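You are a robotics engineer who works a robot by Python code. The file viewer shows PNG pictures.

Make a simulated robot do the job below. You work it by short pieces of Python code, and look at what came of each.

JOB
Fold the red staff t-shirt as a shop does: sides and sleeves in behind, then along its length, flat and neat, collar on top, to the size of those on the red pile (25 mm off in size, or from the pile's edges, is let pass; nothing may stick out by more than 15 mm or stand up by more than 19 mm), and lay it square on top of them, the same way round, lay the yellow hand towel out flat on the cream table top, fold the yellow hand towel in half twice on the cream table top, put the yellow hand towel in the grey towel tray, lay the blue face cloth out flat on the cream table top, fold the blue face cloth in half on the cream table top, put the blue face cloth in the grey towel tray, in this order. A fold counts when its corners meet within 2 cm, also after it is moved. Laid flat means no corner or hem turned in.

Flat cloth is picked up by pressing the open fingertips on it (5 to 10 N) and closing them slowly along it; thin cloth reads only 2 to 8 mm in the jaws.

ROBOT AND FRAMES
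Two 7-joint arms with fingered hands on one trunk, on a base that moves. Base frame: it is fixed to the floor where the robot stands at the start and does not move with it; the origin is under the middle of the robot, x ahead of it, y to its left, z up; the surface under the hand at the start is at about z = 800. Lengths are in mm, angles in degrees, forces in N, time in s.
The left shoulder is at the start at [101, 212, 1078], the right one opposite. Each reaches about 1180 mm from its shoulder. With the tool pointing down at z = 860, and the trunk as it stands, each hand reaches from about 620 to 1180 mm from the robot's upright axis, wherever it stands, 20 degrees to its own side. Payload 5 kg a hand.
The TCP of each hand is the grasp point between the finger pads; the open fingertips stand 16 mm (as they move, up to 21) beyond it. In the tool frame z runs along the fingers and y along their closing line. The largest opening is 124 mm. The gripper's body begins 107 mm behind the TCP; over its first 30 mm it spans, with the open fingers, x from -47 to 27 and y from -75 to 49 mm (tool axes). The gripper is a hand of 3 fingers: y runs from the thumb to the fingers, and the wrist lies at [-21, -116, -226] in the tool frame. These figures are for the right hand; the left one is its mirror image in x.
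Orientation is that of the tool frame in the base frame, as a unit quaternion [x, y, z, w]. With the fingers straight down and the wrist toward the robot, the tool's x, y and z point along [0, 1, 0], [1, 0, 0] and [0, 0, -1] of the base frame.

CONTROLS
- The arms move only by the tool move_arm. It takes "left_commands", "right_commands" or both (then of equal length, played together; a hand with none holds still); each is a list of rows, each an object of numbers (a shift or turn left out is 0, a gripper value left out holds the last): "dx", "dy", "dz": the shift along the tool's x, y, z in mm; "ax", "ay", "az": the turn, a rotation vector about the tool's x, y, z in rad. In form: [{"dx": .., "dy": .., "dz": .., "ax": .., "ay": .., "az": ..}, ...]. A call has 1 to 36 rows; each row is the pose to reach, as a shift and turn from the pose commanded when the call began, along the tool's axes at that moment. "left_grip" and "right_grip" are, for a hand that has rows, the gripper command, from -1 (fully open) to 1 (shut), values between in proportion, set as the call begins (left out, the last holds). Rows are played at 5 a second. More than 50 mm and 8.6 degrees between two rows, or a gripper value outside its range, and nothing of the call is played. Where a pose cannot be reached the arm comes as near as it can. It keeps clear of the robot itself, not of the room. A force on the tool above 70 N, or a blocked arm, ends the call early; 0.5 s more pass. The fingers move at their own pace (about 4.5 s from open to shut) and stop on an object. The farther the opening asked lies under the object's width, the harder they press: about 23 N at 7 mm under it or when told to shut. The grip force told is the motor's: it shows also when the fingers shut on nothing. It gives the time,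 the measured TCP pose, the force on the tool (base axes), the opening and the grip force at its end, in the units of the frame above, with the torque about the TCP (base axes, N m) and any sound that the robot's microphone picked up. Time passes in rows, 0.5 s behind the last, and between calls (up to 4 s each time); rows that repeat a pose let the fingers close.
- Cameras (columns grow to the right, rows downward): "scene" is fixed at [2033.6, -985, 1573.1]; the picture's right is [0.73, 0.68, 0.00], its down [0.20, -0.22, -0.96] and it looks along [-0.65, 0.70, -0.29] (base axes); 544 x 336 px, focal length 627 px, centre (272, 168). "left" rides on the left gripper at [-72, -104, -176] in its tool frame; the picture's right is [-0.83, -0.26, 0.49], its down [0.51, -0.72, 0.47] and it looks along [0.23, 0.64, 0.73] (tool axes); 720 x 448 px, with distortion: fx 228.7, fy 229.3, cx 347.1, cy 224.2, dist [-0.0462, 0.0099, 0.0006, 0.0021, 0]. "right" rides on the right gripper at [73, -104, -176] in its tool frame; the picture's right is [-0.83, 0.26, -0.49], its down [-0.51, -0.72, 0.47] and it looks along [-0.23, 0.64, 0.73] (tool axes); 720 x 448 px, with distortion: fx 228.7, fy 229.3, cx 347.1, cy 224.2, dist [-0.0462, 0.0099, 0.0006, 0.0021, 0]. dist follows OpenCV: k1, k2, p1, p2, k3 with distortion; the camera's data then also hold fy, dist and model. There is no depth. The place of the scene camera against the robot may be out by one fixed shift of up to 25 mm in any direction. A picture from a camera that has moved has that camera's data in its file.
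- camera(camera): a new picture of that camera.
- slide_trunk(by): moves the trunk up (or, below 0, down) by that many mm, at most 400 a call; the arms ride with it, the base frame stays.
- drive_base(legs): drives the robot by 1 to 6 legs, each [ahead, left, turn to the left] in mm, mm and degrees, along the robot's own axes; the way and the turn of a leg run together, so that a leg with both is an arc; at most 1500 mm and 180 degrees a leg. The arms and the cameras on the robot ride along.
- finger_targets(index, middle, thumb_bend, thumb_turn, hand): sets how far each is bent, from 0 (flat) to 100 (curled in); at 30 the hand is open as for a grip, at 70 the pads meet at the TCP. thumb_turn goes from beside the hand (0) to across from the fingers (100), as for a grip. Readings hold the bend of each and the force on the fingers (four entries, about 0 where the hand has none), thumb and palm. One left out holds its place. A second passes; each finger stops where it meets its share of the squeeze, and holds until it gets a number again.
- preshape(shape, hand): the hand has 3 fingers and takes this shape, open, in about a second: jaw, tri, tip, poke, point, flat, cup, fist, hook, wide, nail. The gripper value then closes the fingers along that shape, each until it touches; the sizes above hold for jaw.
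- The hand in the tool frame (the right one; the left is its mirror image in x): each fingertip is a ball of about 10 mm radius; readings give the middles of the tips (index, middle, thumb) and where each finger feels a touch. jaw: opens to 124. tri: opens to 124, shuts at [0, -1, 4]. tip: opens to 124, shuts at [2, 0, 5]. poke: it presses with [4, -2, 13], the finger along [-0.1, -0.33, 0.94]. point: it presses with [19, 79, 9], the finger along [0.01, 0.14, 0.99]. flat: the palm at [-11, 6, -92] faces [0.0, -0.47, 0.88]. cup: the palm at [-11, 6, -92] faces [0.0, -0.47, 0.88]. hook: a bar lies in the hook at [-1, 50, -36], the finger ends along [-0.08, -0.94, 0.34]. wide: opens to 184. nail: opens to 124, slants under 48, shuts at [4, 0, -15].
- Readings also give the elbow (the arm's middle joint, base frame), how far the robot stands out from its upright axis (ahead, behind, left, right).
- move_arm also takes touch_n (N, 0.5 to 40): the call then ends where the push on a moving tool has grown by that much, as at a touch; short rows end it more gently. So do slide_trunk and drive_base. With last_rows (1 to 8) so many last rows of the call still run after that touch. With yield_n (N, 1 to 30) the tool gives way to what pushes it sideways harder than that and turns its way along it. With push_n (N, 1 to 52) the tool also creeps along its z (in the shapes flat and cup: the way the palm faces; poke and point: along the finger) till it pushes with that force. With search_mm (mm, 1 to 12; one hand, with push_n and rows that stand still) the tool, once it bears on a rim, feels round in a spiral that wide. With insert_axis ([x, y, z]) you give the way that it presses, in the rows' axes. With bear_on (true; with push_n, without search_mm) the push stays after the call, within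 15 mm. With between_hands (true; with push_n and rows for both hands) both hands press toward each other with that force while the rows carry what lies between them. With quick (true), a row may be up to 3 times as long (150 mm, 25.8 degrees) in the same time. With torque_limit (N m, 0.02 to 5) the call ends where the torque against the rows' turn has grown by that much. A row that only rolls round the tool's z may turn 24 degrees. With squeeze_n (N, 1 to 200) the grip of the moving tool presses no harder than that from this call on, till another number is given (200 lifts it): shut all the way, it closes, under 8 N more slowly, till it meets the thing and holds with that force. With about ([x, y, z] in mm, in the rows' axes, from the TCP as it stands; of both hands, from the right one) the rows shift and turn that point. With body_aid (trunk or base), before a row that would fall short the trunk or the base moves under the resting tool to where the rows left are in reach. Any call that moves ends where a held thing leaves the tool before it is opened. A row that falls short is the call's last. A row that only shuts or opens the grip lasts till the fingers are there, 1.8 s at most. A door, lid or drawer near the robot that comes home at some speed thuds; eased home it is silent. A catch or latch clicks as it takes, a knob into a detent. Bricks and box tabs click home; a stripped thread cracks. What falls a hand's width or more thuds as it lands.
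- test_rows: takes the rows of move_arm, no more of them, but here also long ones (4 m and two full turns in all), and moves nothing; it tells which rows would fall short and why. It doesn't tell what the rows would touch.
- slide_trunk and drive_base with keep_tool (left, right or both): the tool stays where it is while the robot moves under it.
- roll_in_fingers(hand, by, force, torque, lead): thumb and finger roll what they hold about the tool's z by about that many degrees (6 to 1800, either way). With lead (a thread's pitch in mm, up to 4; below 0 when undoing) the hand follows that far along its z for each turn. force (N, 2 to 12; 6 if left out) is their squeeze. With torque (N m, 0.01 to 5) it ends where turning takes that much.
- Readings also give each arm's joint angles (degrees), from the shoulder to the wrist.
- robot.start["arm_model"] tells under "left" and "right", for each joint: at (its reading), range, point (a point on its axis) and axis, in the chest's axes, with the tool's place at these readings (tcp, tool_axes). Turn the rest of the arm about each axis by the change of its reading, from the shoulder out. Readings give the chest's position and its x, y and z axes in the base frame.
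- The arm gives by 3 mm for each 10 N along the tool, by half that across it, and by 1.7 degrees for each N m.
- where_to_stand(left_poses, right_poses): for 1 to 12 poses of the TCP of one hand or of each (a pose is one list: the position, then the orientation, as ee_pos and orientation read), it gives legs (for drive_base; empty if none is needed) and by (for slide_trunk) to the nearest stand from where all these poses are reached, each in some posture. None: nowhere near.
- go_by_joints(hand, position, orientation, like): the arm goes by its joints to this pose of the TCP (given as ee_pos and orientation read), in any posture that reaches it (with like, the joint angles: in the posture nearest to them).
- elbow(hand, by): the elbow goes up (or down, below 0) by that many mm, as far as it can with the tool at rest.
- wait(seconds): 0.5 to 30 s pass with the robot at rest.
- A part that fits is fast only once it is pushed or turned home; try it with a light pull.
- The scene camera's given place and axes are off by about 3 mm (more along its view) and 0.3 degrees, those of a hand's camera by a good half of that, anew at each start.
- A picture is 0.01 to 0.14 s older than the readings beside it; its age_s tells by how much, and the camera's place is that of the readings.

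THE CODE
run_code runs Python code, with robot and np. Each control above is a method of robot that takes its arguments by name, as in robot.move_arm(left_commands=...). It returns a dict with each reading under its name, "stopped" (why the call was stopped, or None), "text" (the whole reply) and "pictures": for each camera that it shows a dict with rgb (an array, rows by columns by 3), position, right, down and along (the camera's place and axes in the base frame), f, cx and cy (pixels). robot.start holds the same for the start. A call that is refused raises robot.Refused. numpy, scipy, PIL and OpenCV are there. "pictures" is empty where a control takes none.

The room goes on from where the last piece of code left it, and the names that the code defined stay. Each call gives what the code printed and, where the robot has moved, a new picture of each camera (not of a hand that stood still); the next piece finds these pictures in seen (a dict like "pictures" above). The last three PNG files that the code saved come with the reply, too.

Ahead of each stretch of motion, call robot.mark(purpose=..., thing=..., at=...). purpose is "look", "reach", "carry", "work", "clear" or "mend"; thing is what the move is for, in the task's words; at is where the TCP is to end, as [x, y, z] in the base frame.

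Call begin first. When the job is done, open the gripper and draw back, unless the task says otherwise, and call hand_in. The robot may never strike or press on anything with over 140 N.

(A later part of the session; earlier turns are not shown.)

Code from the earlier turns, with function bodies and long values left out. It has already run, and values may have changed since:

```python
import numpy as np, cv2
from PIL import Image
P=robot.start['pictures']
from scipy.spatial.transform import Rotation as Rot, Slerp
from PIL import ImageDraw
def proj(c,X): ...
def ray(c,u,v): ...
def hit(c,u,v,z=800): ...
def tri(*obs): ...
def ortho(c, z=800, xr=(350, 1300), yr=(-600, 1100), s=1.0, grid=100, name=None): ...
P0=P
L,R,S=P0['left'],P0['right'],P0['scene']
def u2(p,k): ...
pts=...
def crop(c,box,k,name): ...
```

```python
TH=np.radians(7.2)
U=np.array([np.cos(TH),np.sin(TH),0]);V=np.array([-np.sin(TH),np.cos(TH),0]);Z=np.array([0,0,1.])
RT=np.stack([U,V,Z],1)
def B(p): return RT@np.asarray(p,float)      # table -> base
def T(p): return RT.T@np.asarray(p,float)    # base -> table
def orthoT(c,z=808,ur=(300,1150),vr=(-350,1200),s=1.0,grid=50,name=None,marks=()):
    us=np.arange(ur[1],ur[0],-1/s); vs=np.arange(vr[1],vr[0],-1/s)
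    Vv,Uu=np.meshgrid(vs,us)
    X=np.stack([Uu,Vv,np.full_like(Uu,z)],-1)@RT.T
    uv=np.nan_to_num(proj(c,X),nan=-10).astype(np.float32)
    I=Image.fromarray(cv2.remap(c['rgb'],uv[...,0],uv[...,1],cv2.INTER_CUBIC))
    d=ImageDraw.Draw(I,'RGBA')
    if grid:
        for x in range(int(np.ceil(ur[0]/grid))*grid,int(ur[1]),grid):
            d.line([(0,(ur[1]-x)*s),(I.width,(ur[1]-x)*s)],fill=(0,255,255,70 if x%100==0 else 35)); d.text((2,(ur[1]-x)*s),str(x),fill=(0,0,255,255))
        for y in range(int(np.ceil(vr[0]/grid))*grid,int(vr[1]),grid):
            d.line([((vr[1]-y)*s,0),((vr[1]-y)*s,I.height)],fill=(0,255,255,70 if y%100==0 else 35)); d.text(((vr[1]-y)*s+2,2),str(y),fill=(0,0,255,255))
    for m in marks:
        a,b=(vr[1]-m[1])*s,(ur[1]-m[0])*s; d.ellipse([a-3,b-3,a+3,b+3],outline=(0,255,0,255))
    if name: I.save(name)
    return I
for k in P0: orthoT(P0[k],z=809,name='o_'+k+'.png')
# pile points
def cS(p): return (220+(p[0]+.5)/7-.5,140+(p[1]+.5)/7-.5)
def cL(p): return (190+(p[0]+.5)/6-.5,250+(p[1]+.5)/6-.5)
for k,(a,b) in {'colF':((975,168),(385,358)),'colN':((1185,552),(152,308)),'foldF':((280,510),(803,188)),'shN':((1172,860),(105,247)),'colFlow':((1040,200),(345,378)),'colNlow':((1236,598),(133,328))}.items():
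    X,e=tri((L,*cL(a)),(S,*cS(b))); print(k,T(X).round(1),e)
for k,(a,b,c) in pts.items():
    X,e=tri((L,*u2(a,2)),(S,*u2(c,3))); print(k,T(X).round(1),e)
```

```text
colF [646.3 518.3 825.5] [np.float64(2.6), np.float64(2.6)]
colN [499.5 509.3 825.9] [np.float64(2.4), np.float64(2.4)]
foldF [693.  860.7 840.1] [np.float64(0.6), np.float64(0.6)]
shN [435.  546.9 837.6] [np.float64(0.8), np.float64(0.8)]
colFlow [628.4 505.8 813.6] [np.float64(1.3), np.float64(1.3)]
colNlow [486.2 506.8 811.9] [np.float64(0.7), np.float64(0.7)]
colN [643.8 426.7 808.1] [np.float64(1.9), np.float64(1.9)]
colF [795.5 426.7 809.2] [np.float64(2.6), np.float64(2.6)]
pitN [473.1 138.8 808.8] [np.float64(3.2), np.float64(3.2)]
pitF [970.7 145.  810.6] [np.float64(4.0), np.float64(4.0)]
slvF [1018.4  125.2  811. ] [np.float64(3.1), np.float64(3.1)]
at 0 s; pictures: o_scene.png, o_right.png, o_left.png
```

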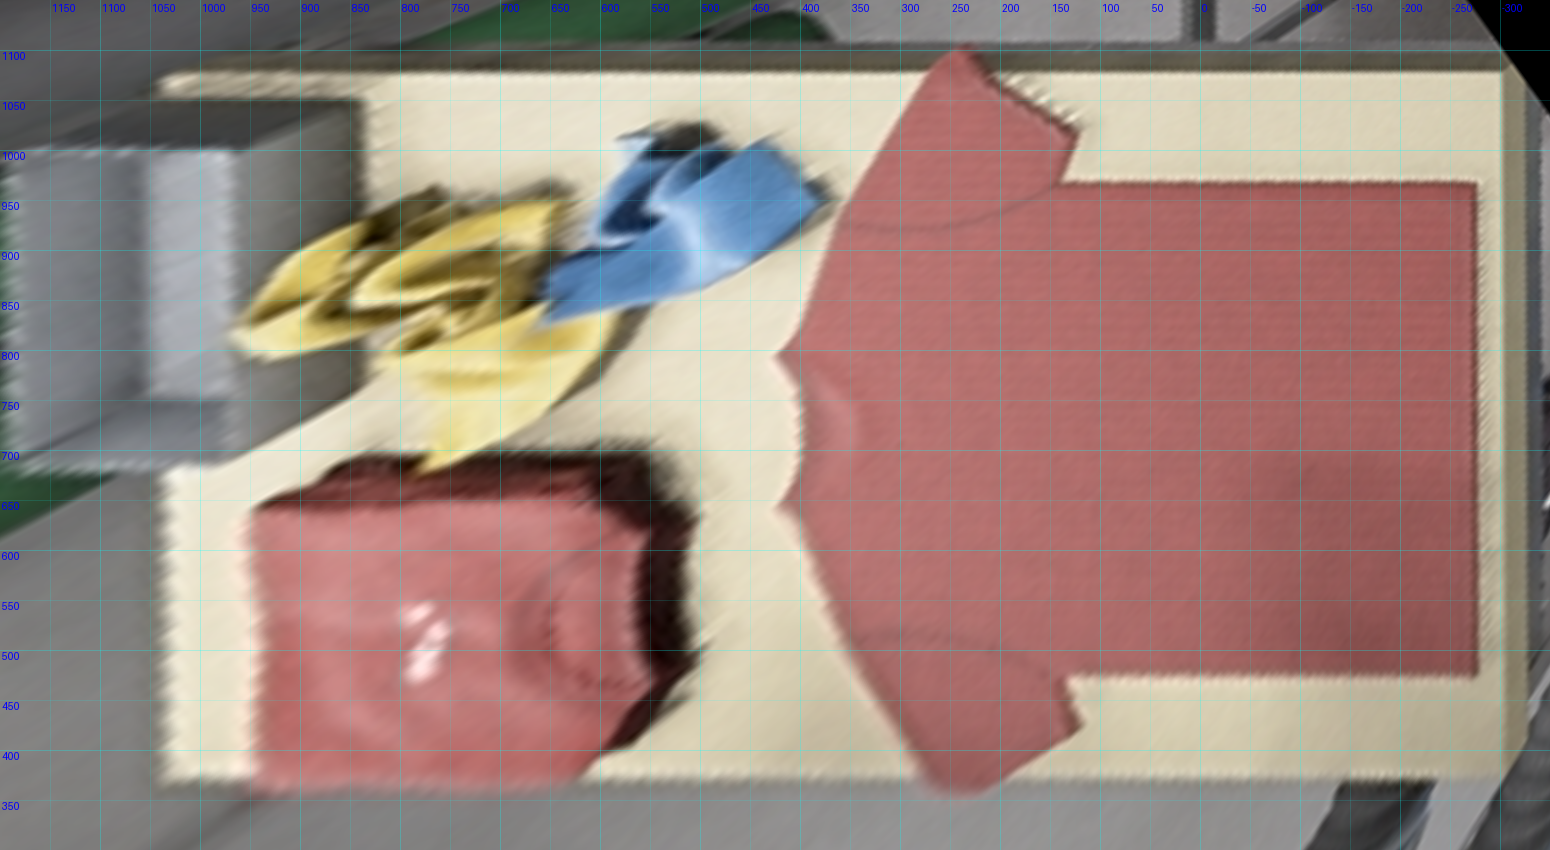

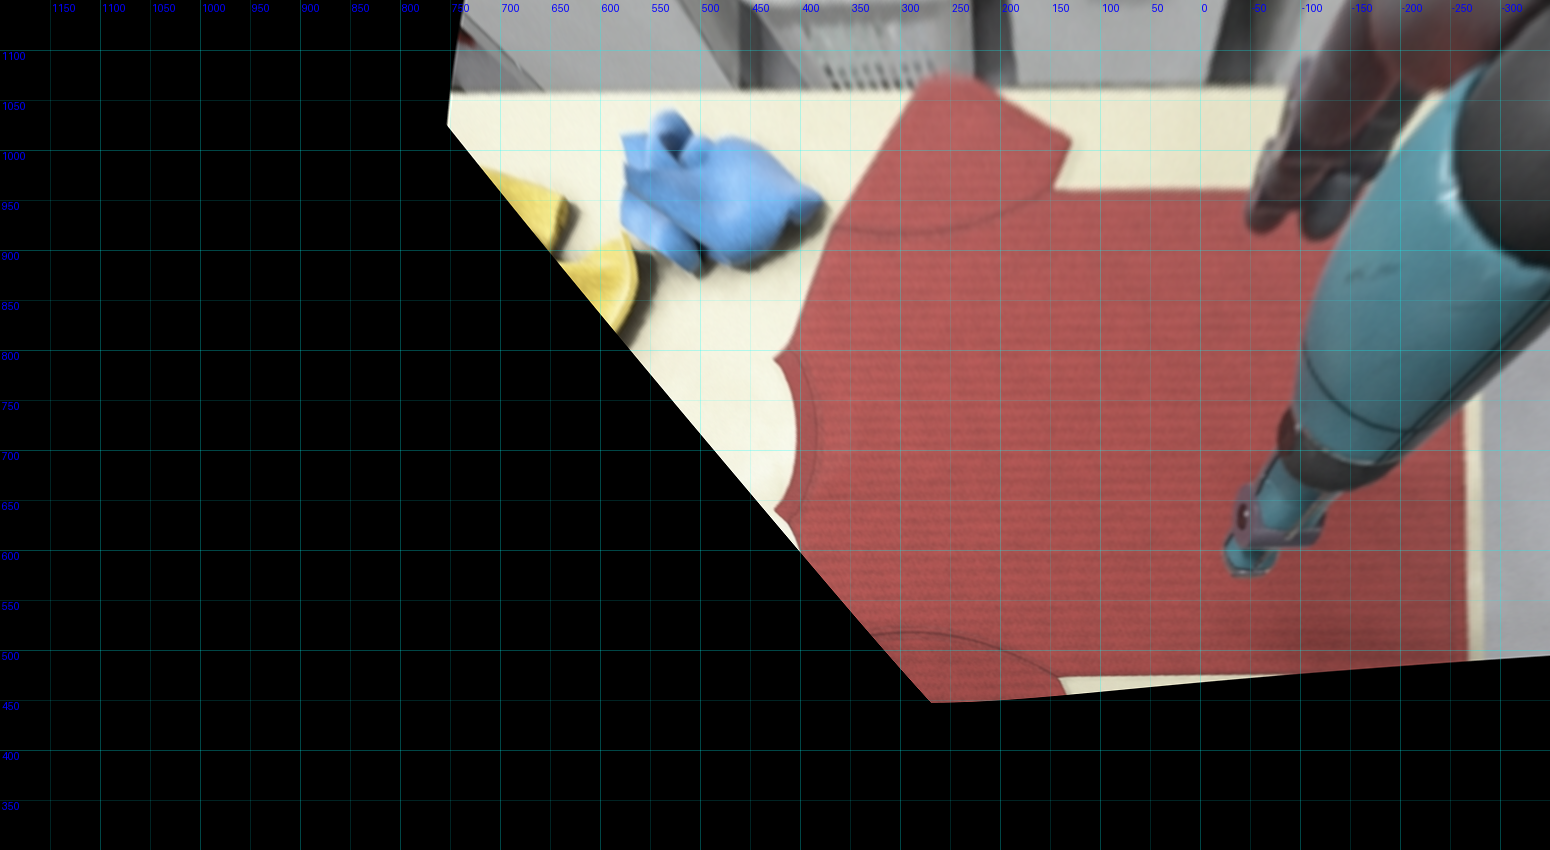

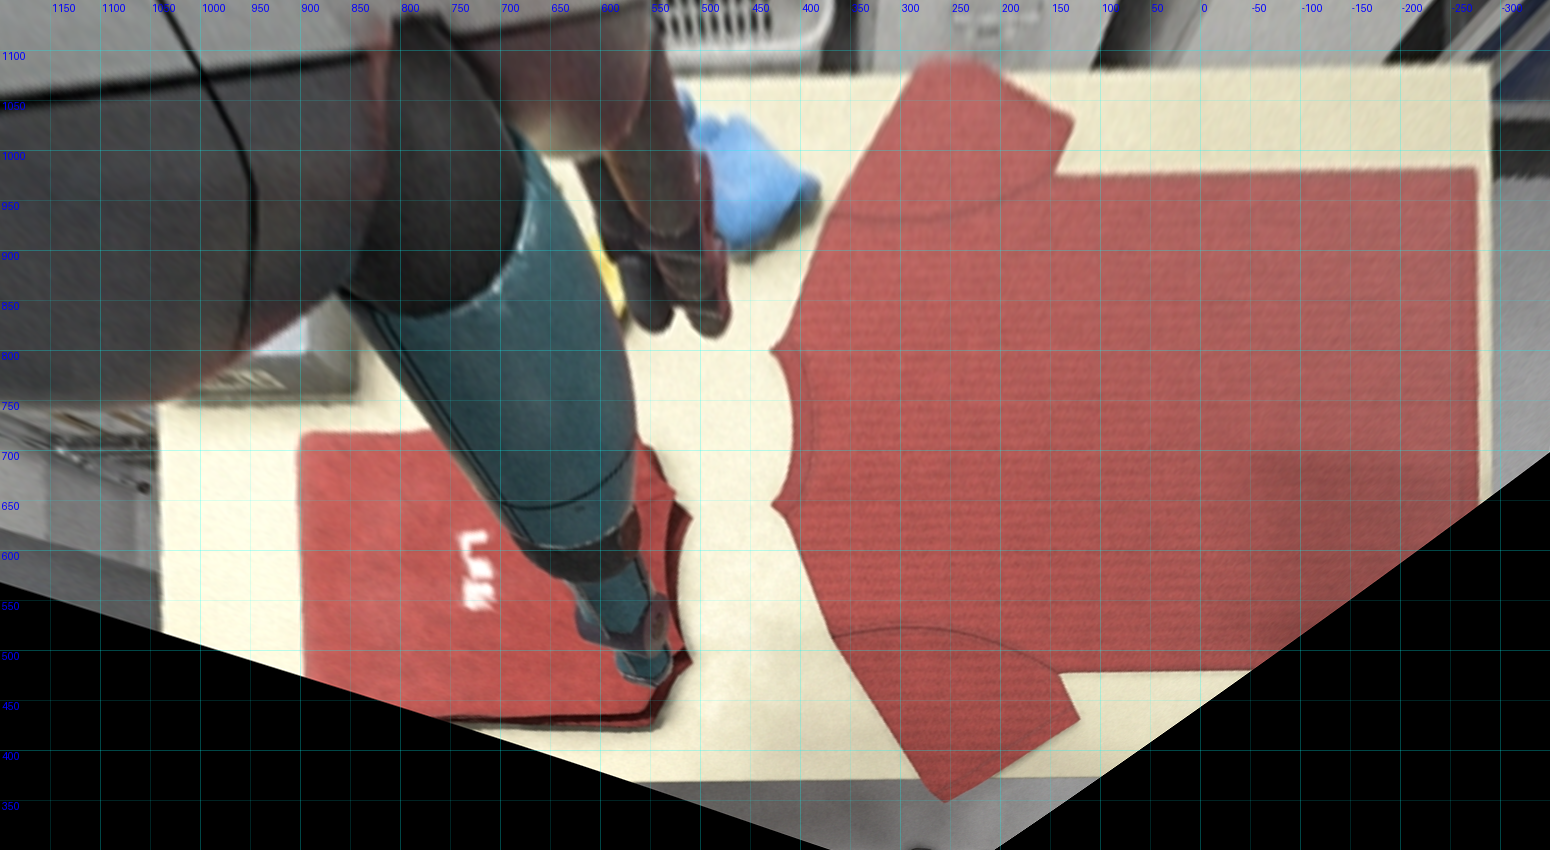

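```python
AM=robot.start['arm_model']
def fk(h,q,chest=None):
    m=AM[h]; Rm=np.eye(3); t=np.zeros(3); pts=[];axs=[]
    for i in range(7):
        a=np.array(m['axis'][i]);a=a/np.linalg.norm(a);p=np.array(m['point'][i])
        pts.append(Rm@p+t);axs.append(Rm@a)
        Ri=Rot.from_rotvec(a*np.radians(q[i]-m['at'][i])).as_matrix()
        t=Rm@(p-Ri@p)+t; Rm=Rm@Ri
    tcp=Rm@np.array(m['tcp'])+t; Rt=Rm@np.array(m['tool_axes']).T
    pts=np.array(pts);axs=np.array(axs)
    if chest is not None:
        cp,cR=chest; return cR@tcp+cp,cR@Rt,pts@cR.T+cp,axs@cR.T
    return tcp,Rt,pts,axs
def chest_of(r): return np.array(r['chest position']),np.array(r['chest axes']).T
st=robot.start
for h in('left','right'):
    p,Rr,pp,_=fk(h,st[h+'_joint angles'],chest_of(st)); print(p.round(1),Rr.round(2).tolist(),pp.round(0).tolist())
def ori(yaw=0,pitch=0,roll=0):
    # yaw: closing line (thumb->fingers) from table u, to the left; pitch>0: fingers point ahead along the closing line
    R0=np.array([[0,1,0],[1,0,0],[0,0,-1.]]).T
    return Rot.from_euler('z',np.degrees(TH)+yaw,degrees=True).as_matrix()@Rot.from_euler('y',-pitch,degrees=True).as_matrix()@Rot.from_euler('x',roll,degrees=True).as_matrix()@R0
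def pose7(p,Rm): return [float(x) for x in list(B(p))+list(Rot.from_matrix(Rm).as_quat())]
for name,Lp,Rp in [('near',[(385,230,820),(591,230,1000),(800,230,830)],[(490,-255,820),(591,-255,910),(690,-255,830)]),
                   ('far',[(1055,230,820),(851,230,1000),(640,230,830)],[(950,-255,820),(851,-255,910),(750,-255,830)])]:
    r=robot.where_to_stand(left_poses=[pose7(p,ori()) for p in Lp],right_poses=[pose7(p,ori()) for p in Rp]); print(name,r)
```

```text
[ 448.   503.5 1075.2] [[-0.01, 1.0, 0.0], [1.0, 0.01, -0.01], [-0.01, 0.0, -1.0]] [[101.0, 128.0, 1078.0], [101.0, 212.0, 1078.0], [75.0, 350.0, 1049.0], [40.0, 682.0, 1005.0], [141.0, 654.0, 1107.0], [331.0, 525.0, 1300.0], [365.0, 525.0, 1256.0]]
[ 627.4  125.5 1067.1] [[-0.0, 1.0, -0.0], [1.0, 0.0, -0.0], [-0.0, -0.0, -1.0]] [[101.0, -128.0, 1078.0], [101.0, -212.0, 1078.0], [227.0, -259.0, 1128.0], [530.0, -337.0, 1252.0], [547.0, -194.0, 1275.0], [513.0, 104.0, 1293.0], [546.0, 104.0, 1249.0]]
near {'stopped': None, 'text': 'legs: [[-75.0, -75.0, 0.0]]\nby: 200.0', 'legs': [[-75.0, -75.0, 0.0]], 'by': 200.0, 'pictures': {}}
far {'stopped': None, 'text': 'legs: [[75.0, -75.0, 0.0]]\nby: 0.0', 'legs': [[75.0, -75.0, 0.0]], 'by': 0.0, 'pictures': {}}
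at 0 s; pictures: scene
```

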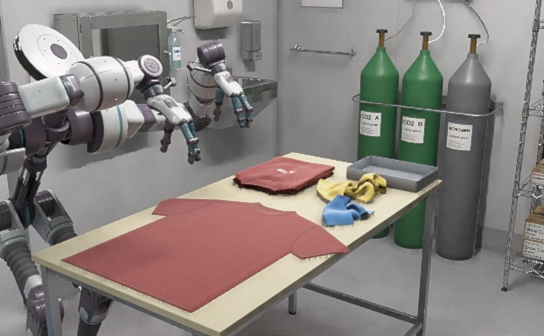

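```python
cur=dict(robot.start)
LOG=[]
def upd(r):
    global cur
    cur.update({k:v for k,v in r.items() if k!='pictures'}); LOG.append({k:v for k,v in r.items() if k!='pictures'}); return r
def now(h): return T(cur[h+'_ee_pos']),Rot.from_quat(cur[h+'_orientation']).as_matrix()
def torows(h,poses,start=None):
    p0,R0=start or now(h); out=[]
    for p,Rm in poses:
        d=R0.T@B(np.asarray(p,float)-p0); a=Rot.from_matrix(R0.T@Rm).as_rotvec()
        out.append(dict(dx=float(d[0]),dy=float(d[1]),dz=float(d[2]),ax=float(a[0]),ay=float(a[1]),az=float(a[2])))
    return out
def show(r=None):
    r=r or cur
    print('t',r.get('clock'),'stopped:',r.get('stopped'))
    for h in('left','right'):
        print(' ',h,T(r[h+'_ee_pos']).round(1),'F',r[h+'_contact_force'],'w',r[h+'_gripper_width'],'g',r[h+'_grip_force'],'q',np.round(r[h+'_joint angles']).astype(int).tolist(),'elb',T(r[h+'_elbow']).round(0))
def tips(h):
    p,Rm=now(h); return np.array([p+T(Rm@np.array(t)) for t in cur[h+'_fingertips']])
def gv(w): return float(np.clip(1-2*w/124,-1,1))
def virt(poses,base):
    # poses as they would be for the robot standing at base=(u,v,heading from table u); mapped to where it stands now
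    x,y,hd=cur['robot x, y, heading']
    Rn=Rot.from_euler('z',hd,degrees=True).as_matrix(); Rb=Rot.from_euler('z',np.degrees(TH)+base[2],degrees=True).as_matrix()
    M=Rn@Rb.T
    return [(T(M@(B(p)-B([base[0],base[1],0]))+np.array([x,y,0])),M@Rm) for p,Rm in poses]
def arc(p0,p1,H,y0,y1,pt0,pt1,n):
    out=[]
    for s in np.linspace(0,1,n+1):
        a=np.pi*s; k=(1-np.cos(a))/2
        p=np.array(p0,float)*(1-k)+np.array(p1,float)*k; p[2]+=H*np.sin(a)
        out.append((p,ori(y0+(y1-y0)*s,pt0+(pt1-pt0)*s)))
    return out
nearL=arc((410,232,820),(760,232,835),150,28,-28,0,-45,8); nearR=arc((510,-250,820),(665,-250,830),65,0,0,0,-45,8)
farL=arc((1032,232,820),(682,232,835),150,-28,28,0,35,8); farR=arc((932,-250,820),(777,-250,830),65,0,0,0,35,8)
for ub in(-250,-180,-120,-60,0,60):
    for nm,a,b in(('near',nearL,nearR),('far',farL,farR)):
        if nm=='near' and ub>-60 or nm=='far' and ub<-130: continue
        r=robot.test_rows(left_commands=torows('left',virt(a,(ub,-20,0))),right_commands=torows('right',virt(b,(ub,-20,0))))
        print(ub,nm,r['text'][:700])
```

```text
-250 near left hand would fall short: row 7, 8, 9 (row 7: joint 2 at its end (1 is at the shoulder); short by 58.0 mm and 9.0 degrees; no clear posture reaches the last pose from here; it does with the base 100.0 mm ahead and 0.0 to the left and the trunk moved by -150.0; with body_aid the robot looks for a place from which the rows are in reach)
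left fingertips at the last pose, as now bent (base frame): [[1047.0, 223.0, 781.0], [1058.0, 245.0, 780.0], [963.0, 277.0, 883.0]]
right fingertips at the last pose, as now bent (base frame): [[962.0, -220.0, 777.0], [962.0, -245.0, 775.0], [862.0, -229.0, 879.0]]
-180 near left hand would fall short: row 1, 8, 9 (row 1: joint 4 at its end (1 is at the shoulder); short by 193.0 mm and 14.0 degrees; another posture of the arm reaches the last pose; with body_aid the robot looks for a place from which the rows are in reach)
left fingertips at the last pose, as now bent (base frame): [[977.0, 223.0, 781.0], [988.0, 245.0, 780.0], [893.0, 277.0, 884.0]]
right fingertips at the last pose, as now bent (base frame): [[892.0, -220.0, 777.0], [892.0, -245.0, 775.0], [792.0, -229.0, 879.0]]
-120 near left hand would fall short: row 1, 2, 8, 9 (row 1: joint 4 at its end (1 is at the shoulder); short by 235.0 mm and 17.0 degrees; another posture of the arm reaches the last pose; with body_aid the robot looks for a place from which the rows are in reach)
left fingertips at the last pose, as now bent (base frame): [[917.0, 223.0, 781.0], [928.0, 245.0, 780.0], [833.0, 277.0, 884.0]]
right fingertips at the last pose, as now bent (base frame): [[832.0, -220.0, 777.0], [832.0, -245.0, 775.0], [732.0, -229.0, 880.0]]
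-120 far left hand would fall short: row 1, 2, 3 (row 1: joint 2 at its end (1 is at the shoulder); short by 113.0 mm and 5.0 degrees; another posture of the arm reaches the last pose; with body_aid the robot looks for a place from which the rows are in reach)
left fingertips at the last pose, as now bent (base frame): [[859.0, 273.0, 872.0], [848.0, 296.0, 871.0], [750.0, 226.0, 791.0]]
right fingertips at the last pose, as now bent (base frame): [[957.0, -220.0, 867.0], [958.0, -245.0, 867.0], [839.0, -229.0, 787.0]]
-60 near left hand would fall short: row 1, 2, 3 (row 1: joint 4 at its end (1 is at the shoulder); short by 250.0 mm and 19.0 degrees; another posture of the arm reaches the last pose; with body_aid the robot looks for a place from which the rows are in reach)
left fingertips at the last pose, as now bent (base frame): [[857.0, 223.0, 781.0], [868.0, 245.0, 780.0], [773.0, 278.0, 884.0]]
right fingertips at the last pose, as now bent (base frame): [[772.0, -220.0, 777.0], [772.0, -245.0, 776.0], [672.0, -229.0, 880.0]]
-60 far left hand would fall short: row 1, 2 (row 1: joint 2 at its end (1 is at the shoulder); short by 52.0 mm and 2.0 degrees; another posture of the arm reaches the last pose; with body_aid the robot looks for a place from which the rows are in reach)
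left fingertips at the last pose, as now bent (base frame): [[799.0, 273.0, 872.0], [788.0, 296.0, 871.0], [690.0, 226.0, 791.0]]
right fingertips at the last pose, as now bent (base frame): [[897.0, -220.0, 867.0], [898.0, -245.0, 867.0], [779.0, -229.0, 787.0]]
0 far every row is in reach
left fingertips at the last pose, as now bent (base frame): [[739.0, 273.0, 872.0], [728.0, 296.0, 871.0], [630.0, 226.0, 791.0]]
right fingertips at the last pose, as now bent (base frame): [[837.0, -220.0, 867.0], [838.0, -245.0, 867.0], [719.0, -229.0, 787.0]]
60 far left hand would fall short: row 8, 9 (row 8: joint 4 at its end (1 is at the shoulder); short by 41.0 mm and 5.0 degrees; the last pose is in reach with the trunk moved by 50.0 mm; with body_aid the robot looks for a place from which the rows are in reach)
left fingertips at the last pose, as now bent (base frame): [[679.0, 273.0, 872.0], [668.0, 296.0, 871.0], [570.0, 226.0, 791.0]]
right fingertips at the last pose, as now bent (base frame): [[777.0, -220.0, 868.0], [778.0, -245.0, 867.0], [659.0, -229.0, 787.0]]
at 0 s; pictures: scene
```

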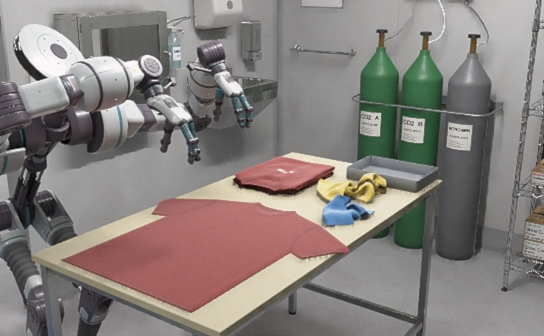

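```python
def rv2R(a,t):
    K=np.array([[0,-a[2],a[1]],[a[2],0,-a[0]],[-a[1],a[0],0]]); return np.eye(3)+np.sin(t)*K+(1-np.cos(t))*K@K
AMn={h:dict(a=np.array(AM[h]['axis'])/np.linalg.norm(AM[h]['axis'],axis=1)[:,None],p=np.array(AM[h]['point']),at=np.array(AM[h]['at']),rg=np.array(AM[h]['range']),tcp=np.array(AM[h]['tcp']),ta=np.array(AM[h]['tool_axes']).T) for h in('left','right')}
def fk(h,q,chest):
    m=AMn[h]; t,Rm=chest; pts=np.zeros((7,3));axs=np.zeros((7,3))
    for i in range(7):
        a=m['a'][i];p=m['p'][i]; pts[i]=Rm@p+t;axs[i]=Rm@a
        Ri=rv2R(a,np.radians(q[i]-m['at'][i])); t=Rm@(p-Ri@p)+t; Rm=Rm@Ri
    return Rm@m['tcp']+t,Rm@m['ta'],pts,axs
def ik(h,p,Rm,q0,chest,it=60,center=0.0):
    q=np.array(q0,float); rg=AMn[h]['rg']; p=B(p)
    for i in range(it):
        t,Rt,pts,axs=fk(h,q,chest)
        e=np.r_[(p-t)/300,Rot.from_matrix(Rm@Rt.T).as_rotvec()]
        if np.linalg.norm(e)<1e-3 and (center==0 or i>20): break
        J=np.r_[np.cross(axs,t-pts).T/300,axs.T]
        W=np.ones(7)
        for k in range(2):
            Jw=J*W; Ji=Jw.T@np.linalg.inv(Jw@Jw.T+1e-3*np.eye(6)); dq=Ji@e
            if center and i<it-15:
                x=(q-rg.mean(1))/(np.diff(rg,axis=1)[:,0]/2); dq+=W*((np.eye(7)-Ji@Jw)@(-center*x**5))
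            W=np.where(((q<=rg[:,0]+.01)&(dq<0))|((q>=rg[:,1]-.01)&(dq>0)),0,W)
        dq=np.degrees(dq); dq*=min(1,15/max(1e-9,abs(dq).max())); q=np.clip(q+dq,rg[:,0],rg[:,1])
    return q,np.linalg.norm(e[:3])*300+np.degrees(np.linalg.norm(e[3:])),T(pts[3])
ch0=chest_of(robot.start)
rng=np.random.default_rng(0)
def sols(h,p,Rm,chest,n=40,center=0):
    out=[]
    for i in range(n):
        rg=AMn[h]['rg']; q,e,el=ik(h,p,Rm,rng.uniform(rg[:,0],rg[:,1]),chest,center=center)
        if e<1 and all(abs(q-o[0]).max()>15 for o in out): out.append((q,el))
    return sorted(out,key=lambda o:o[1][2])
for p in[(650,232,820),(850,232,820),(1032,232,820)]:
    print(p)
    for q,el in sols('left',*virt([(np.array(p),ori())],(0,-20,0))[0],ch0): print('  ',q.round(0),el.round(0))
```

```text
(650, 232, 820)
   [  59.   21.   -2.  132.   22. -115.   17.] [353. 343. 681.]
   [  60.   30.   -7.  132. -151.  111. -154.] [354. 405. 710.]
   [ 66.  48. -21. 132.  41. -99.  44.] [360. 520. 810.]
   [  84.   64.  -46.  132. -132.   86. -123.] [368. 587. 936.]
   [-66. 110.  99. 132.  52. -75.  67.] [ 375.  606. 1040.]
   [ 151.   67. -123.  132.   53.  -63.   76.] [ 384.  596. 1150.]
   [  -6.  126.   27.  132. -128.   48.  -90.] [ 394.  543. 1276.]
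   [ -0. 134.  19. 132.  49. -41.  98.] [ 399.  501. 1331.]
   [   4.  147.    9.  132. -139.   31.  -65.] [ 405.  421. 1398.]
   [  4. 147.   9. 132.  40. -31. 115.] [ 405.  420. 1399.]
(850, 232, 820)
   [  75.    8.    1.  102.    8. -103.    1.] [455. 221. 729.]
   [  81.  -18.   25.  102.  -20. -100.  -28.] [452.  22. 772.]
   [ 83. -22.  30. 102. 156.  98. 147.] [452.  -8. 792.]
   [ 82.  35. -28. 102.  35. -92.  29.] [465. 418. 819.]
   [112.  53. -74. 102.  54. -71.  51.] [ 477.  517. 1007.]
   [ 118.   54.  -83.  102. -123.   67. -127.] [ 479.  521. 1038.]
   [ 146.   50. -120.  102. -115.   51. -116.] [ 485.  502. 1170.]
   [ 147.   50. -122.  102.   65.  -50.   64.] [ 485.  500. 1177.]
   [ -26.  134.   47.  102. -112.   44. -112.] [ 487.  480. 1220.]
   [ 162.   39. -147.  102. -109.   35. -107.] [ 489.  439. 1279.]
   [-17. 142.  32. 102.  71. -34.  74.] [ 489.  435. 1283.]
   [ -13.  147.   25.  102. -107.   28. -102.] [ 490.  401. 1316.]
(1032, 232, 820)
   [  95.   15.  -17.   64. -161.   82. -172.] [551. 256. 863.]
   [100. -15.  37.  64. -27. -80. -25.] [542.  42. 895.]
   [103.  28. -45.  64.  41. -74.  22.] [558. 344. 928.]
   [ -66.  146.  110.   64. -123.   65. -149.] [563. 381. 999.]
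   [117.  34. -75.  64.  60. -63.  32.] [ 564.  385. 1015.]
   [ 120.   35.  -81.   64. -117.   60. -146.] [ 565.  388. 1035.]
   [-54. 145.  86.  64.  71. -55.  37.] [ 566.  389. 1075.]
   [ 134.   34. -109.   64.   80.  -48.   39.] [ 568.  381. 1120.]
   [-44. 147.  66.  64.  83. -46.  39.] [ 568.  376. 1134.]
   [ -44.  147.   66.   64.  -97.   46. -141.] [ 568.  376. 1135.]
   [ 149.   24. -144.   64.  -72.   31. -143.] [ 569.  319. 1219.]
   [ 148.  -16.  141.   64. -102.  -34.  -50.] [ 555.   35. 1221.]
   [ 150.   23. -146.   64.  111.  -29.   36.] [ 569.  312. 1225.]
   [149. -14. 145.  64.  75.  32. 131.] [ 556.   45. 1230.]
at 0 s; pictures: none, as the robot has not moved
```

```python
def chest(): return chest_of(cur)
p=np.array((820,330,1030.));Rm=ori(-15)
for q,el in sols('left',p,Rm,chest(),n=40): print(q.round(0),el.round(0))
q,e,el=ik('left',p,Rm,[115,50,-75,100,60,-85,50],chest()); print(q.round(0),e,el)
for s in np.linspace(0,1,6):
    t,_,pp,_=fk('left',np.array(cur['left_joint angles'])*(1-s)+q*s,chest()); print(T(t).round(0),T(pp[3]).round(0))
```

```text
[ 117.  -17.   56.  101.  -45. -114.  -68.] [ 573.   31. 1022.]
[118. -17.  57. 101. 134. 114. 111.] [ 573.   29. 1025.]
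[114.  68. -52. 101.  76. -83.  21.] [ 386.  601. 1054.]
[ -65.  112.  127.  101. -104.   82. -158.] [ 384.  602. 1058.]
[ 122.   70.  -62.  101. -101.   79. -158.] [ 377.  607. 1078.]
[131. -23.  73. 101. 121. 103. 102.] [ 557.  -11. 1120.]
[ -36.  108.   90.  101.  -96.   71. -156.] [ 357.  614. 1134.]
[ 150.   71.  -98.  101.  -94.   69. -156.] [ 353.  615. 1149.]
[-28. 109.  80. 101.  87. -68.  24.] [ 351.  614. 1154.]
[-14. 110.  63. 101.  90. -63.  24.] [ 342.  612. 1189.]
[ 170.   69. -122.  101.   92.  -62.   24.] [ 339.  610. 1200.]
[  9. 119.  30. 101. 102. -49.  22.] [ 321.  584. 1286.]
[  14.  125.   20.  101.  -71.   42. -160.] [ 315.  560. 1329.]
[168. -18. 120. 101.  92.  66.  92.] [ 467.   31. 1372.]
[ 18. 147.  -3. 101. -29.  24. 172.] [ 318.  438. 1447.]
[123.  70. -64. 101.  79. -79.  22.] 0.0003736809393038291 [ 375.16665595  607.73366496 1081.94389986]
[ 508.  443. 1075.] [ 125.  672. 1005.]
[ 572.  429. 1048.] [175. 662. 969.]
[ 642.  395. 1028.] [237. 648. 957.]
[ 709.  352. 1018.] [300. 632. 974.]
[ 769.  323. 1019.] [ 350.  618. 1018.]
[ 820.  330. 1030.] [ 375.  608. 1082.]
at 0 s; pictures: none, as the robot has not moved
```

```python
def mark(purpose,thing,p): robot.mark(purpose=purpose,thing=thing,at=[float(x) for x in B(p)])
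def slerp(Ra,Rb,s): return Rot.from_rotvec(Rot.from_matrix(Rb@Ra.T).as_rotvec()*s).as_matrix()@Ra
def ease(s): return s*s*(3-2*s)*0.6+0.4*s
def line(a,b,n,lift=0):
    out=[]
    for s in np.linspace(0,1,n+1)[1:]:
        k=ease(s); p=np.array(a[0],float)*(1-k)+np.array(b[0],float)*k; p[2]+=lift*np.sin(np.pi*k)
        out.append((p,slerp(a[1],b[1],k)))
    return out
pics={}
def mv(L=None,R=None,gl=None,gr=None,quiet=False,**kw):
    if L is not None: kw['left_commands']=torows('left',L)
    if R is not None: kw['right_commands']=torows('right',R)
    if gl is not None: kw['left_grip']=gl
    if gr is not None: kw['right_grip']=gr
    r=upd(robot.move_arm(**kw)); pics.update(r['pictures'])
    if not quiet: show(r)
    if r['stopped'] or 'short' in r['text']: print(r['text'][:600])
    return r
def snap(*names):
    for n in names or('scene','left','right'): pics[n]=robot.camera(camera=n)['pictures'][n]
    return pics
mark('reach','red staff t-shirt, far sleeve and hem',(1031,209,820))
r=upd(robot.go_by_joints(hand='left',position=[float(x) for x in B(p)],orientation=[float(x) for x in Rot.from_matrix(Rm).as_quat()],like=[float(x) for x in q])); show(r)
r=mv(line(now('left'),((1026,209,890),ori(-32)),16),line(now('right'),((930,-248,890),ori(0)),16),gv(42),gv(42))
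print(r['text'])
snap()
orthoT(pics['left'],z=808,ur=(850,1150),vr=(50,450),s=3,name='a.png',marks=tips('left'))
orthoT(pics['right'],z=808,ur=(780,1100),vr=(-350,50),s=3,name='b.png',marks=tips('right'))
```

```text
t 7.8 stopped: None
  left [ 820.5  329.7 1029.6] F [0.0, -0.1, -0.2] w 123.7 g 0.1 q [119, 69, -59, 101, 78, -80, 22] elb [ 379.  605. 1072.]
  right [ 638.3   45.4 1066.2] F [0.3, 0.0, 0.1] w 123.7 g 0.0 q [148, 19, -84, 114, 77, -96, 93] elb [ 484. -401. 1252.]
t 11.5 stopped: None
  left [1025.9  210.6  889.9] F [0.0, -0.2, -0.2] w 42.2 g 0.1 q [116, 42, -64, 64, 78, -66, -7] elb [ 534.  445. 1024.]
  right [ 929.7 -247.8  890.6] F [0.0, 0.1, 0.2] w 42.8 g 0.0 q [130, 35, -91, 82, 68, -64, 45] elb [ 449. -519. 1105.]
clock: 11.5
left_ee_pos: [991.4, 337.5, 889.9]
left_orientation: [0.842, 0.539, 0.003, -0.004]
left_contact_force: [0.0, -0.2, -0.2]
left_moment: [0.02, -0.01, 0.01]
left_gripper_width: 42.2
left_grip_force: 0.1
left_shape: jaw
left_bend: [56.0, 56.0, 56.0, 100.0]
left_finger forces: [0.0, 0.1, 0.1, 0.0, 0.0, 0.0]
left_fingertips: [[-8.3, 30.7, 5.3], [15.1, 30.8, 4.7], [-0.3, -31.1, 2.5]]
left_joint angles: [115.9, 42.0, -63.9, 64.3, 77.7, -66.5, -6.6]
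left_elbow: [474.1, 508.2, 1024.1]
right_ee_pos: [953.4, -129.3, 890.6]
right_orientation: [0.662, 0.75, -0.001, -0.002]
right_contact_force: [0.0, 0.1, 0.2]
right_moment: [-0.02, 0.01, -0.01]
right_gripper_width: 42.8
right_grip_force: 0.0
right_shape: jaw
right_bend: [56.0, 57.0, 55.0, 100.0]
right_finger forces: [0.1, 0.1, 0.1, 0.0, 0.1, 0.0]
right_fingertips: [[7.8, 31.3, 5.2], [-14.6, 31.2, 5.4], [0.0, -32.9, 3.4]]
right_joint angles: [130.3, 35.3, -91.4, 81.6, 68.0, -63.5, 44.9]
right_elbow: [511.0, -459.0, 1105.0]
left joints allow a turn about the tool's z of: [50.0, -140.0]
right joints allow a turn about the tool's z of: [130.0, -100.0]
trunk travel left (down, up): [-266.0, 297.0]
robot x, y, heading: [-0.4, 0.9, 0.0]
stands out: [1070.0, 300.0, 600.0, 540.0]
chest position: [84.6, 0.1, 1090.3]
chest axes: [[0.8034, -0.0001, -0.5954], [0.0001, 1.0, 0.0], [0.5954, -0.0001, 0.8034]]
at 11 s; pictures: scene, right, left, a.png, b.png
```

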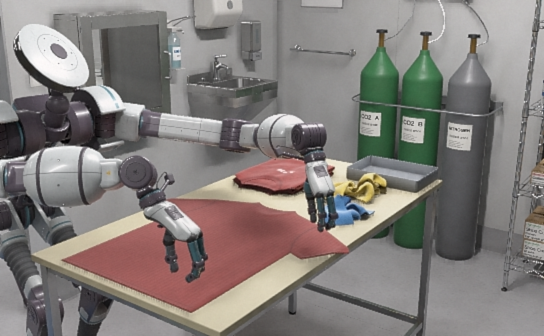

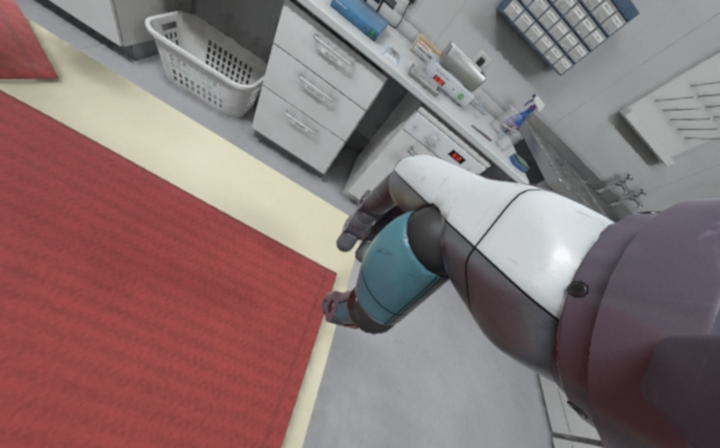

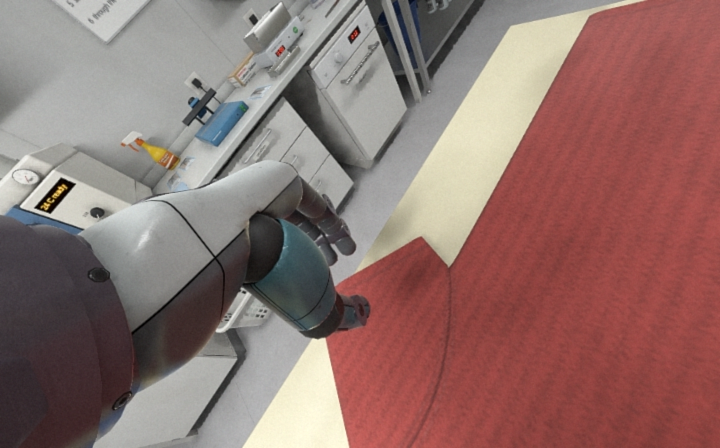

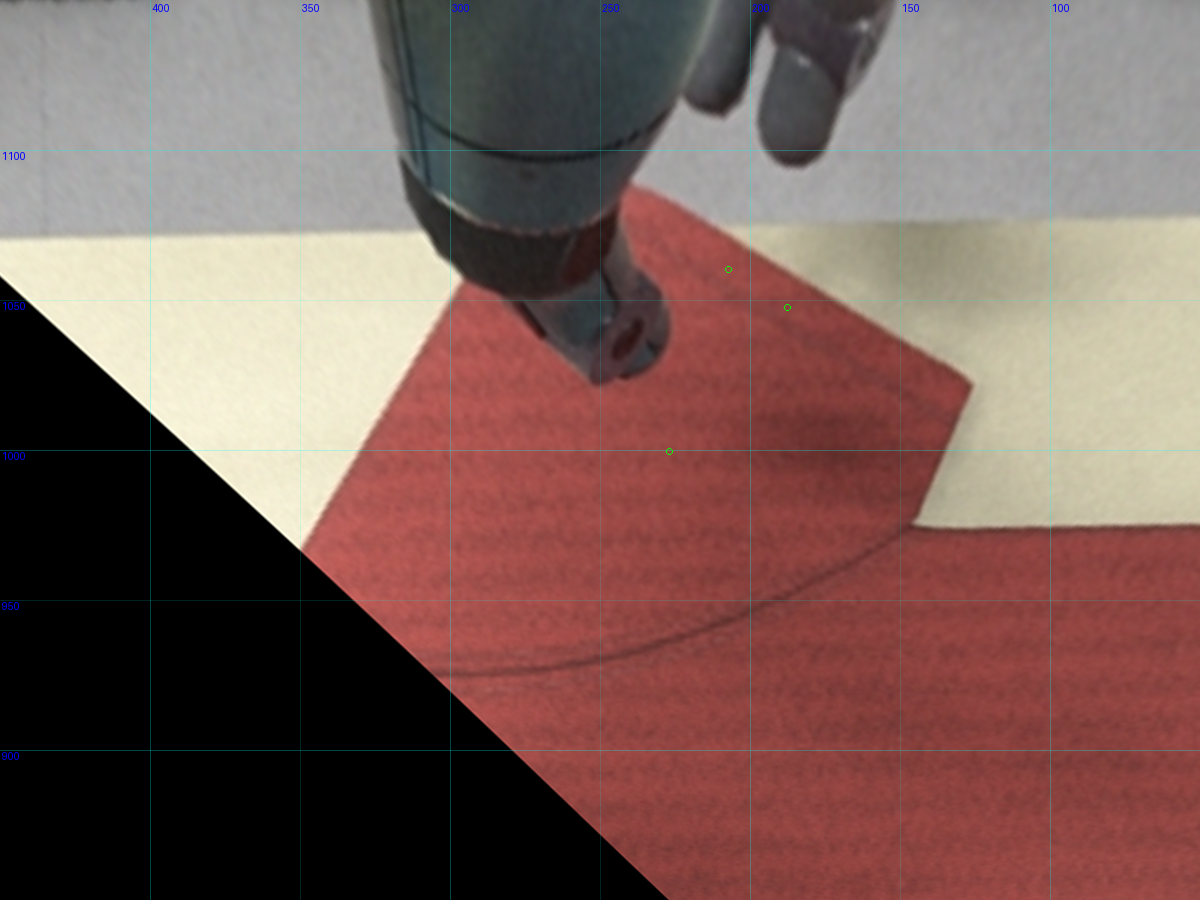

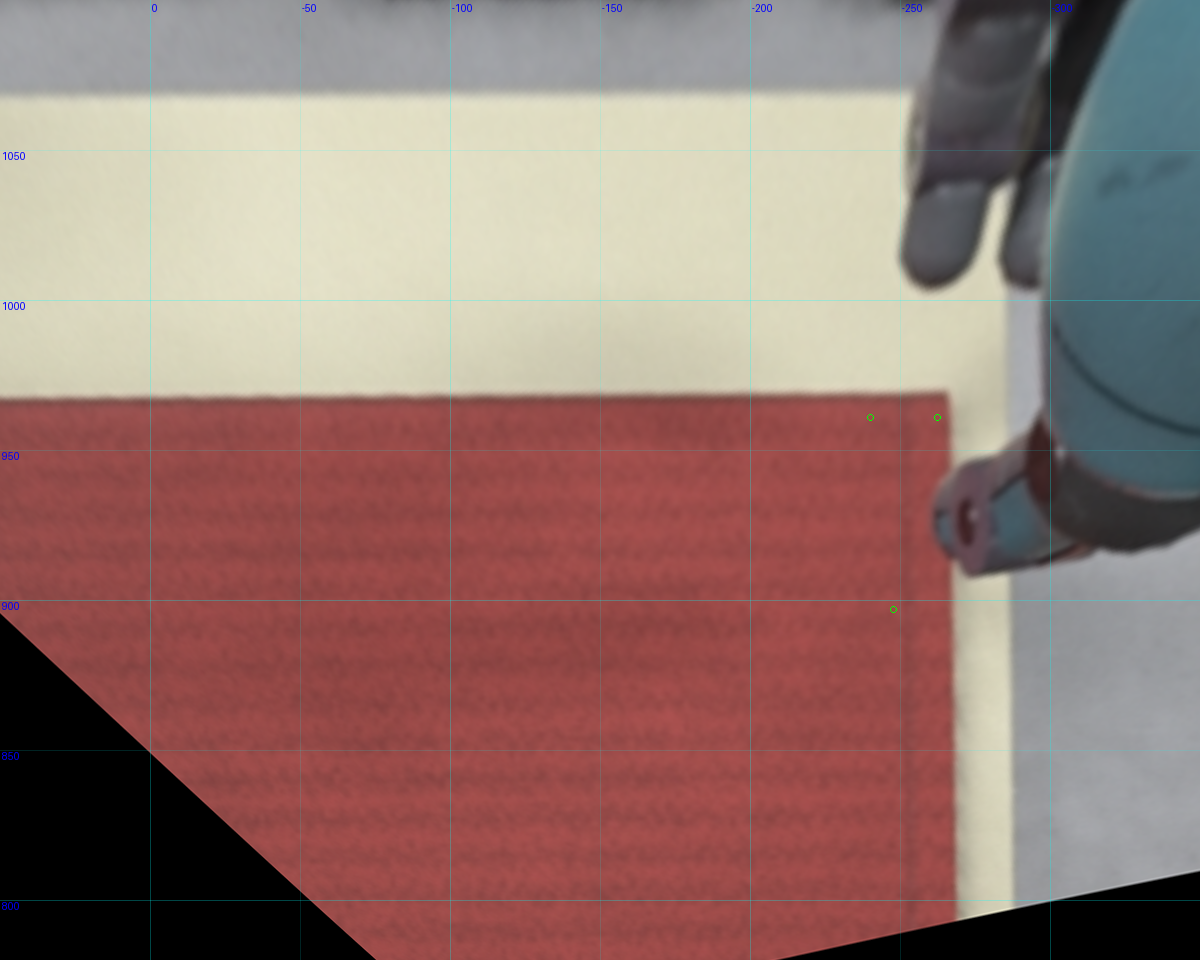

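```python
r=mv(line(now('left'),((1027.5,208,833),ori(-32,2)),5),line(now('right'),((933,-243,833),ori(0,2)),5))
r=mv([now('left')]*6,[now('right')]*6,push_n=7)
print(r['text'][:900])
print(tips('left').round(1),tips('right').round(1),cur['left_finger forces'],cur['right_finger forces'])
```

```text
t 12.9 stopped: None
  left [1027.4  207.7  833.1] F [-0.2, 0.0, 0.0] w 42.0 g 0.1 q [111, 43, -64, 65, 78, -60, -7] elb [525. 452. 996.]
  right [ 933.8 -243.8  833.5] F [0.4, 0.0, 0.0] w 42.8 g 0.0 q [127, 36, -94, 83, 62, -58, 49] elb [ 449. -522. 1079.]
t 14.5 stopped: None
  left [1027.6  207.2  820.2] F [-0.3, -0.8, 5.4] w 42.6 g 0.0 q [110, 43, -64, 65, 78, -60, -7] elb [525. 449. 989.]
  right [ 933.9 -243.2  817.5] F [-0.3, 0.6, 2.6] w 42.9 g 0.0 q [126, 35, -94, 82, 61, -58, 50] elb [ 450. -520. 1070.]
clock: 14.5
left_ee_pos: [993.5, 334.4, 820.2]
left_orientation: [0.841, 0.54, 0.008, 0.014]
left_contact_force: [-0.3, -0.8, 5.4]
left_mean force: [-0.01, -0.18, 1.45]
left_moment: [0.1, 0.15, 0.04]
left_gripper_width: 42.6
left_grip_force: 0.0
left_shape: jaw
left_bend: [56.0, 56.0, 56.0, 100.0]
left_finger forces: [0.0, 0.0, 0.0, 0.1, 0.0, 0.0]
left_fingertips: [[-8.3, 30.7, 5.3], [15.1, 30.8, 4.7], [-0.3, -31.1, 2.5]]
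left_joint angles: [110.5, 42.6, -64.0, 64.9, 77.5, -59.6, -7.2]
left_elbow: [465.0, 511.1, 988.9]
right_ee_pos: [957.0, -124.2, 817.5]
right_orientation: [0.662, 0.749, 0.013, 0.014]
right_contact_force: [-0.3, 0.6, 2.6]
right_mean force: [0.1, 0.0, 0.46]
right_moment: [-0.03, 0.09, -0.03]
right_gripper_width: 42.9
right_grip_force: 0.0
right_shape: jaw
right_bend: [56.0, 57.0, 55.0, 100.0]
right_finger forces: [0.0, 0.0, 0.0, 0.1, 0.1, 0.0]
right_fingertips: [[7.8, 31
[[1049.4  183.9  815.9]
 [1061.8  203.8  816.5]
 [1001.1  223.3  816.7]] [[ 965.4 -235.5  813.5]
 [ 965.2 -257.9  813.3]
 [ 901.1 -243.1  812.9]] [0.0, 0.0, 0.0, 0.1, 0.0, 0.0] [0.0, 0.0, 0.0, 0.1, 0.1, 0.0]
at 14 s; pictures: scene, right, left
```

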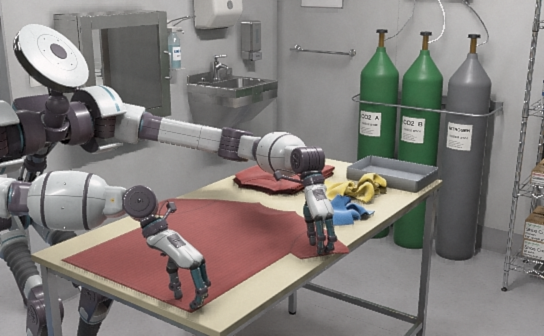

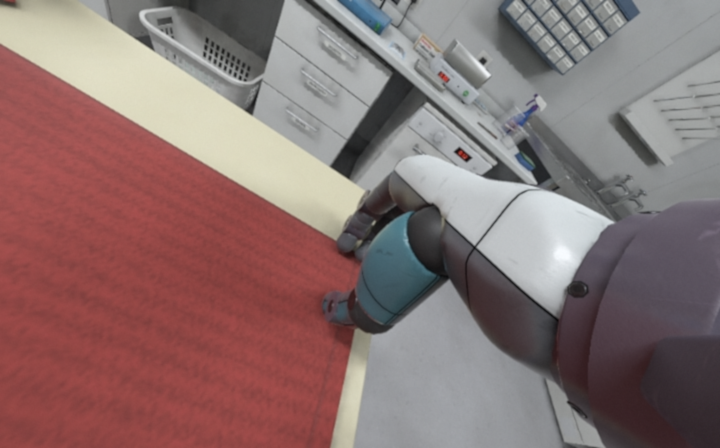

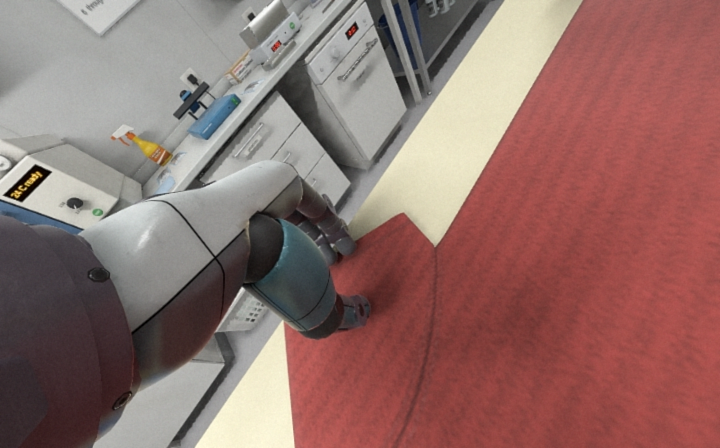

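```python
def cop(h):
    F=np.array(cur[h+'_contact_force']);M=np.array(cur[h+'_moment'])*1000
    if F[2]<1: return None
    r_=np.array([-(M[1]+15*F[0])/F[2],(M[0]-15*F[1])/F[2],0]); return (now(h)[1].T@r_).round(0)[:2]
r=mv(line(now('left'),(now('left')[0],ori(-32,-0.5)),5),line(now('right'),(now('right')[0],ori(0,-0.5)),5),push_n=8)
print(cop('left'),cop('right'),tips('left').round(1),tips('right').round(1),cur['left_finger forces'],cur['right_finger forces'])
```

```text
t 16.0 stopped: None
  left [1028.1  207.2  819.8] F [1.0, -0.2, 6.9] w 42.6 g 0.1 q [111, 42, -64, 63, 78, -61, -8] elb [530. 442. 992.]
  right [ 934.3 -243.2  815.6] F [0.4, 1.0, 4.8] w 43.3 g 0.1 q [126, 34, -93, 80, 64, -59, 47] elb [ 455. -513. 1070.]
[-2. 18.] [-2.  9.] [[1048.5  183.4  814.5]
 [1061.5  203.1  814.3]
 [ 999.8  224.2  815.7]] [[ 965.5 -235.4  810.3]
 [ 963.7 -258.4  810.5]
 [ 901.4 -243.3  812.3]] [0.0, 0.0, 0.1, 0.0, 0.0, 0.0] [0.2, 0.1, 0.0, 0.0, 0.1, 0.1]
at 16 s; pictures: scene
```

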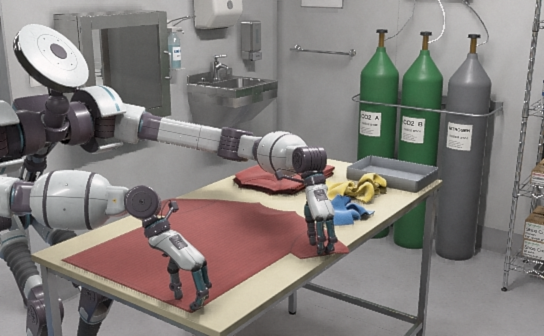

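```python
def pinch_rows(h,shift,n=8,extra=3):
    p,Rm=now(h); d=T(Rm[:,1]); d[2]=0; d/=np.linalg.norm(d)
    return [(p+d*shift*min(1,(i+1)/n),Rm) for i in range(n+extra)]
def crops(name='c.png',k=3):
    a=Image.fromarray(pics['left']['rgb']).crop((250,170,470,370)).resize((220*k,200*k),Image.BICUBIC)
    b=Image.fromarray(pics['right']['rgb']).crop((230,170,450,370)).resize((220*k,200*k),Image.BICUBIC)
    I=Image.new('RGB',(440*k,200*k));I.paste(a,(0,0));I.paste(b,(220*k,0));I.save(name)
def scn(name='s.png',box=(20,130,460,336),k=4): return crop(pics['scene'],box,k,name)
mark('work','red staff t-shirt, pinch far side',(1012,217,820))
r=mv(pinch_rows('left',-18),pinch_rows('right',-18),1,1,push_n=8)
print(cop('left'),cop('right'),tips('left').round(1),tips('right').round(1),cur['left_finger forces'],cur['right_finger forces'])
snap();crops();scn()
```

```text
t 18.7 stopped: None
  left [1012.5  215.8  819.9] F [-0.1, -2.0, 6.4] w 0.0 g 22.8 q [110, 44, -64, 67, 78, -62, -7] elb [519. 458. 990.]
  right [ 915.4 -242.8  816.5] F [0.1, 1.4, 8.0] w 0.0 g 23.3 q [126, 36, -93, 84, 63, -60, 49] elb [ 446. -526. 1069.]
[ 8. -9.] [  5. -13.] [[1011.5  210.8  815.7]
 [1025.1  224.7  815.6]
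 [1003.5  224.7  815.2]] [[ 919.  -235.3  811.6]
 [ 918.1 -257.7  812.8]
 [ 904.9 -244.1  812.8]] [0.0, 0.0, 0.0, 0.0, 0.7, 0.1] [0.0, 0.0, 0.0, 0.1, 0.0, 0.1]
at 19 s; pictures: scene, right, left, c.png, s.png
```

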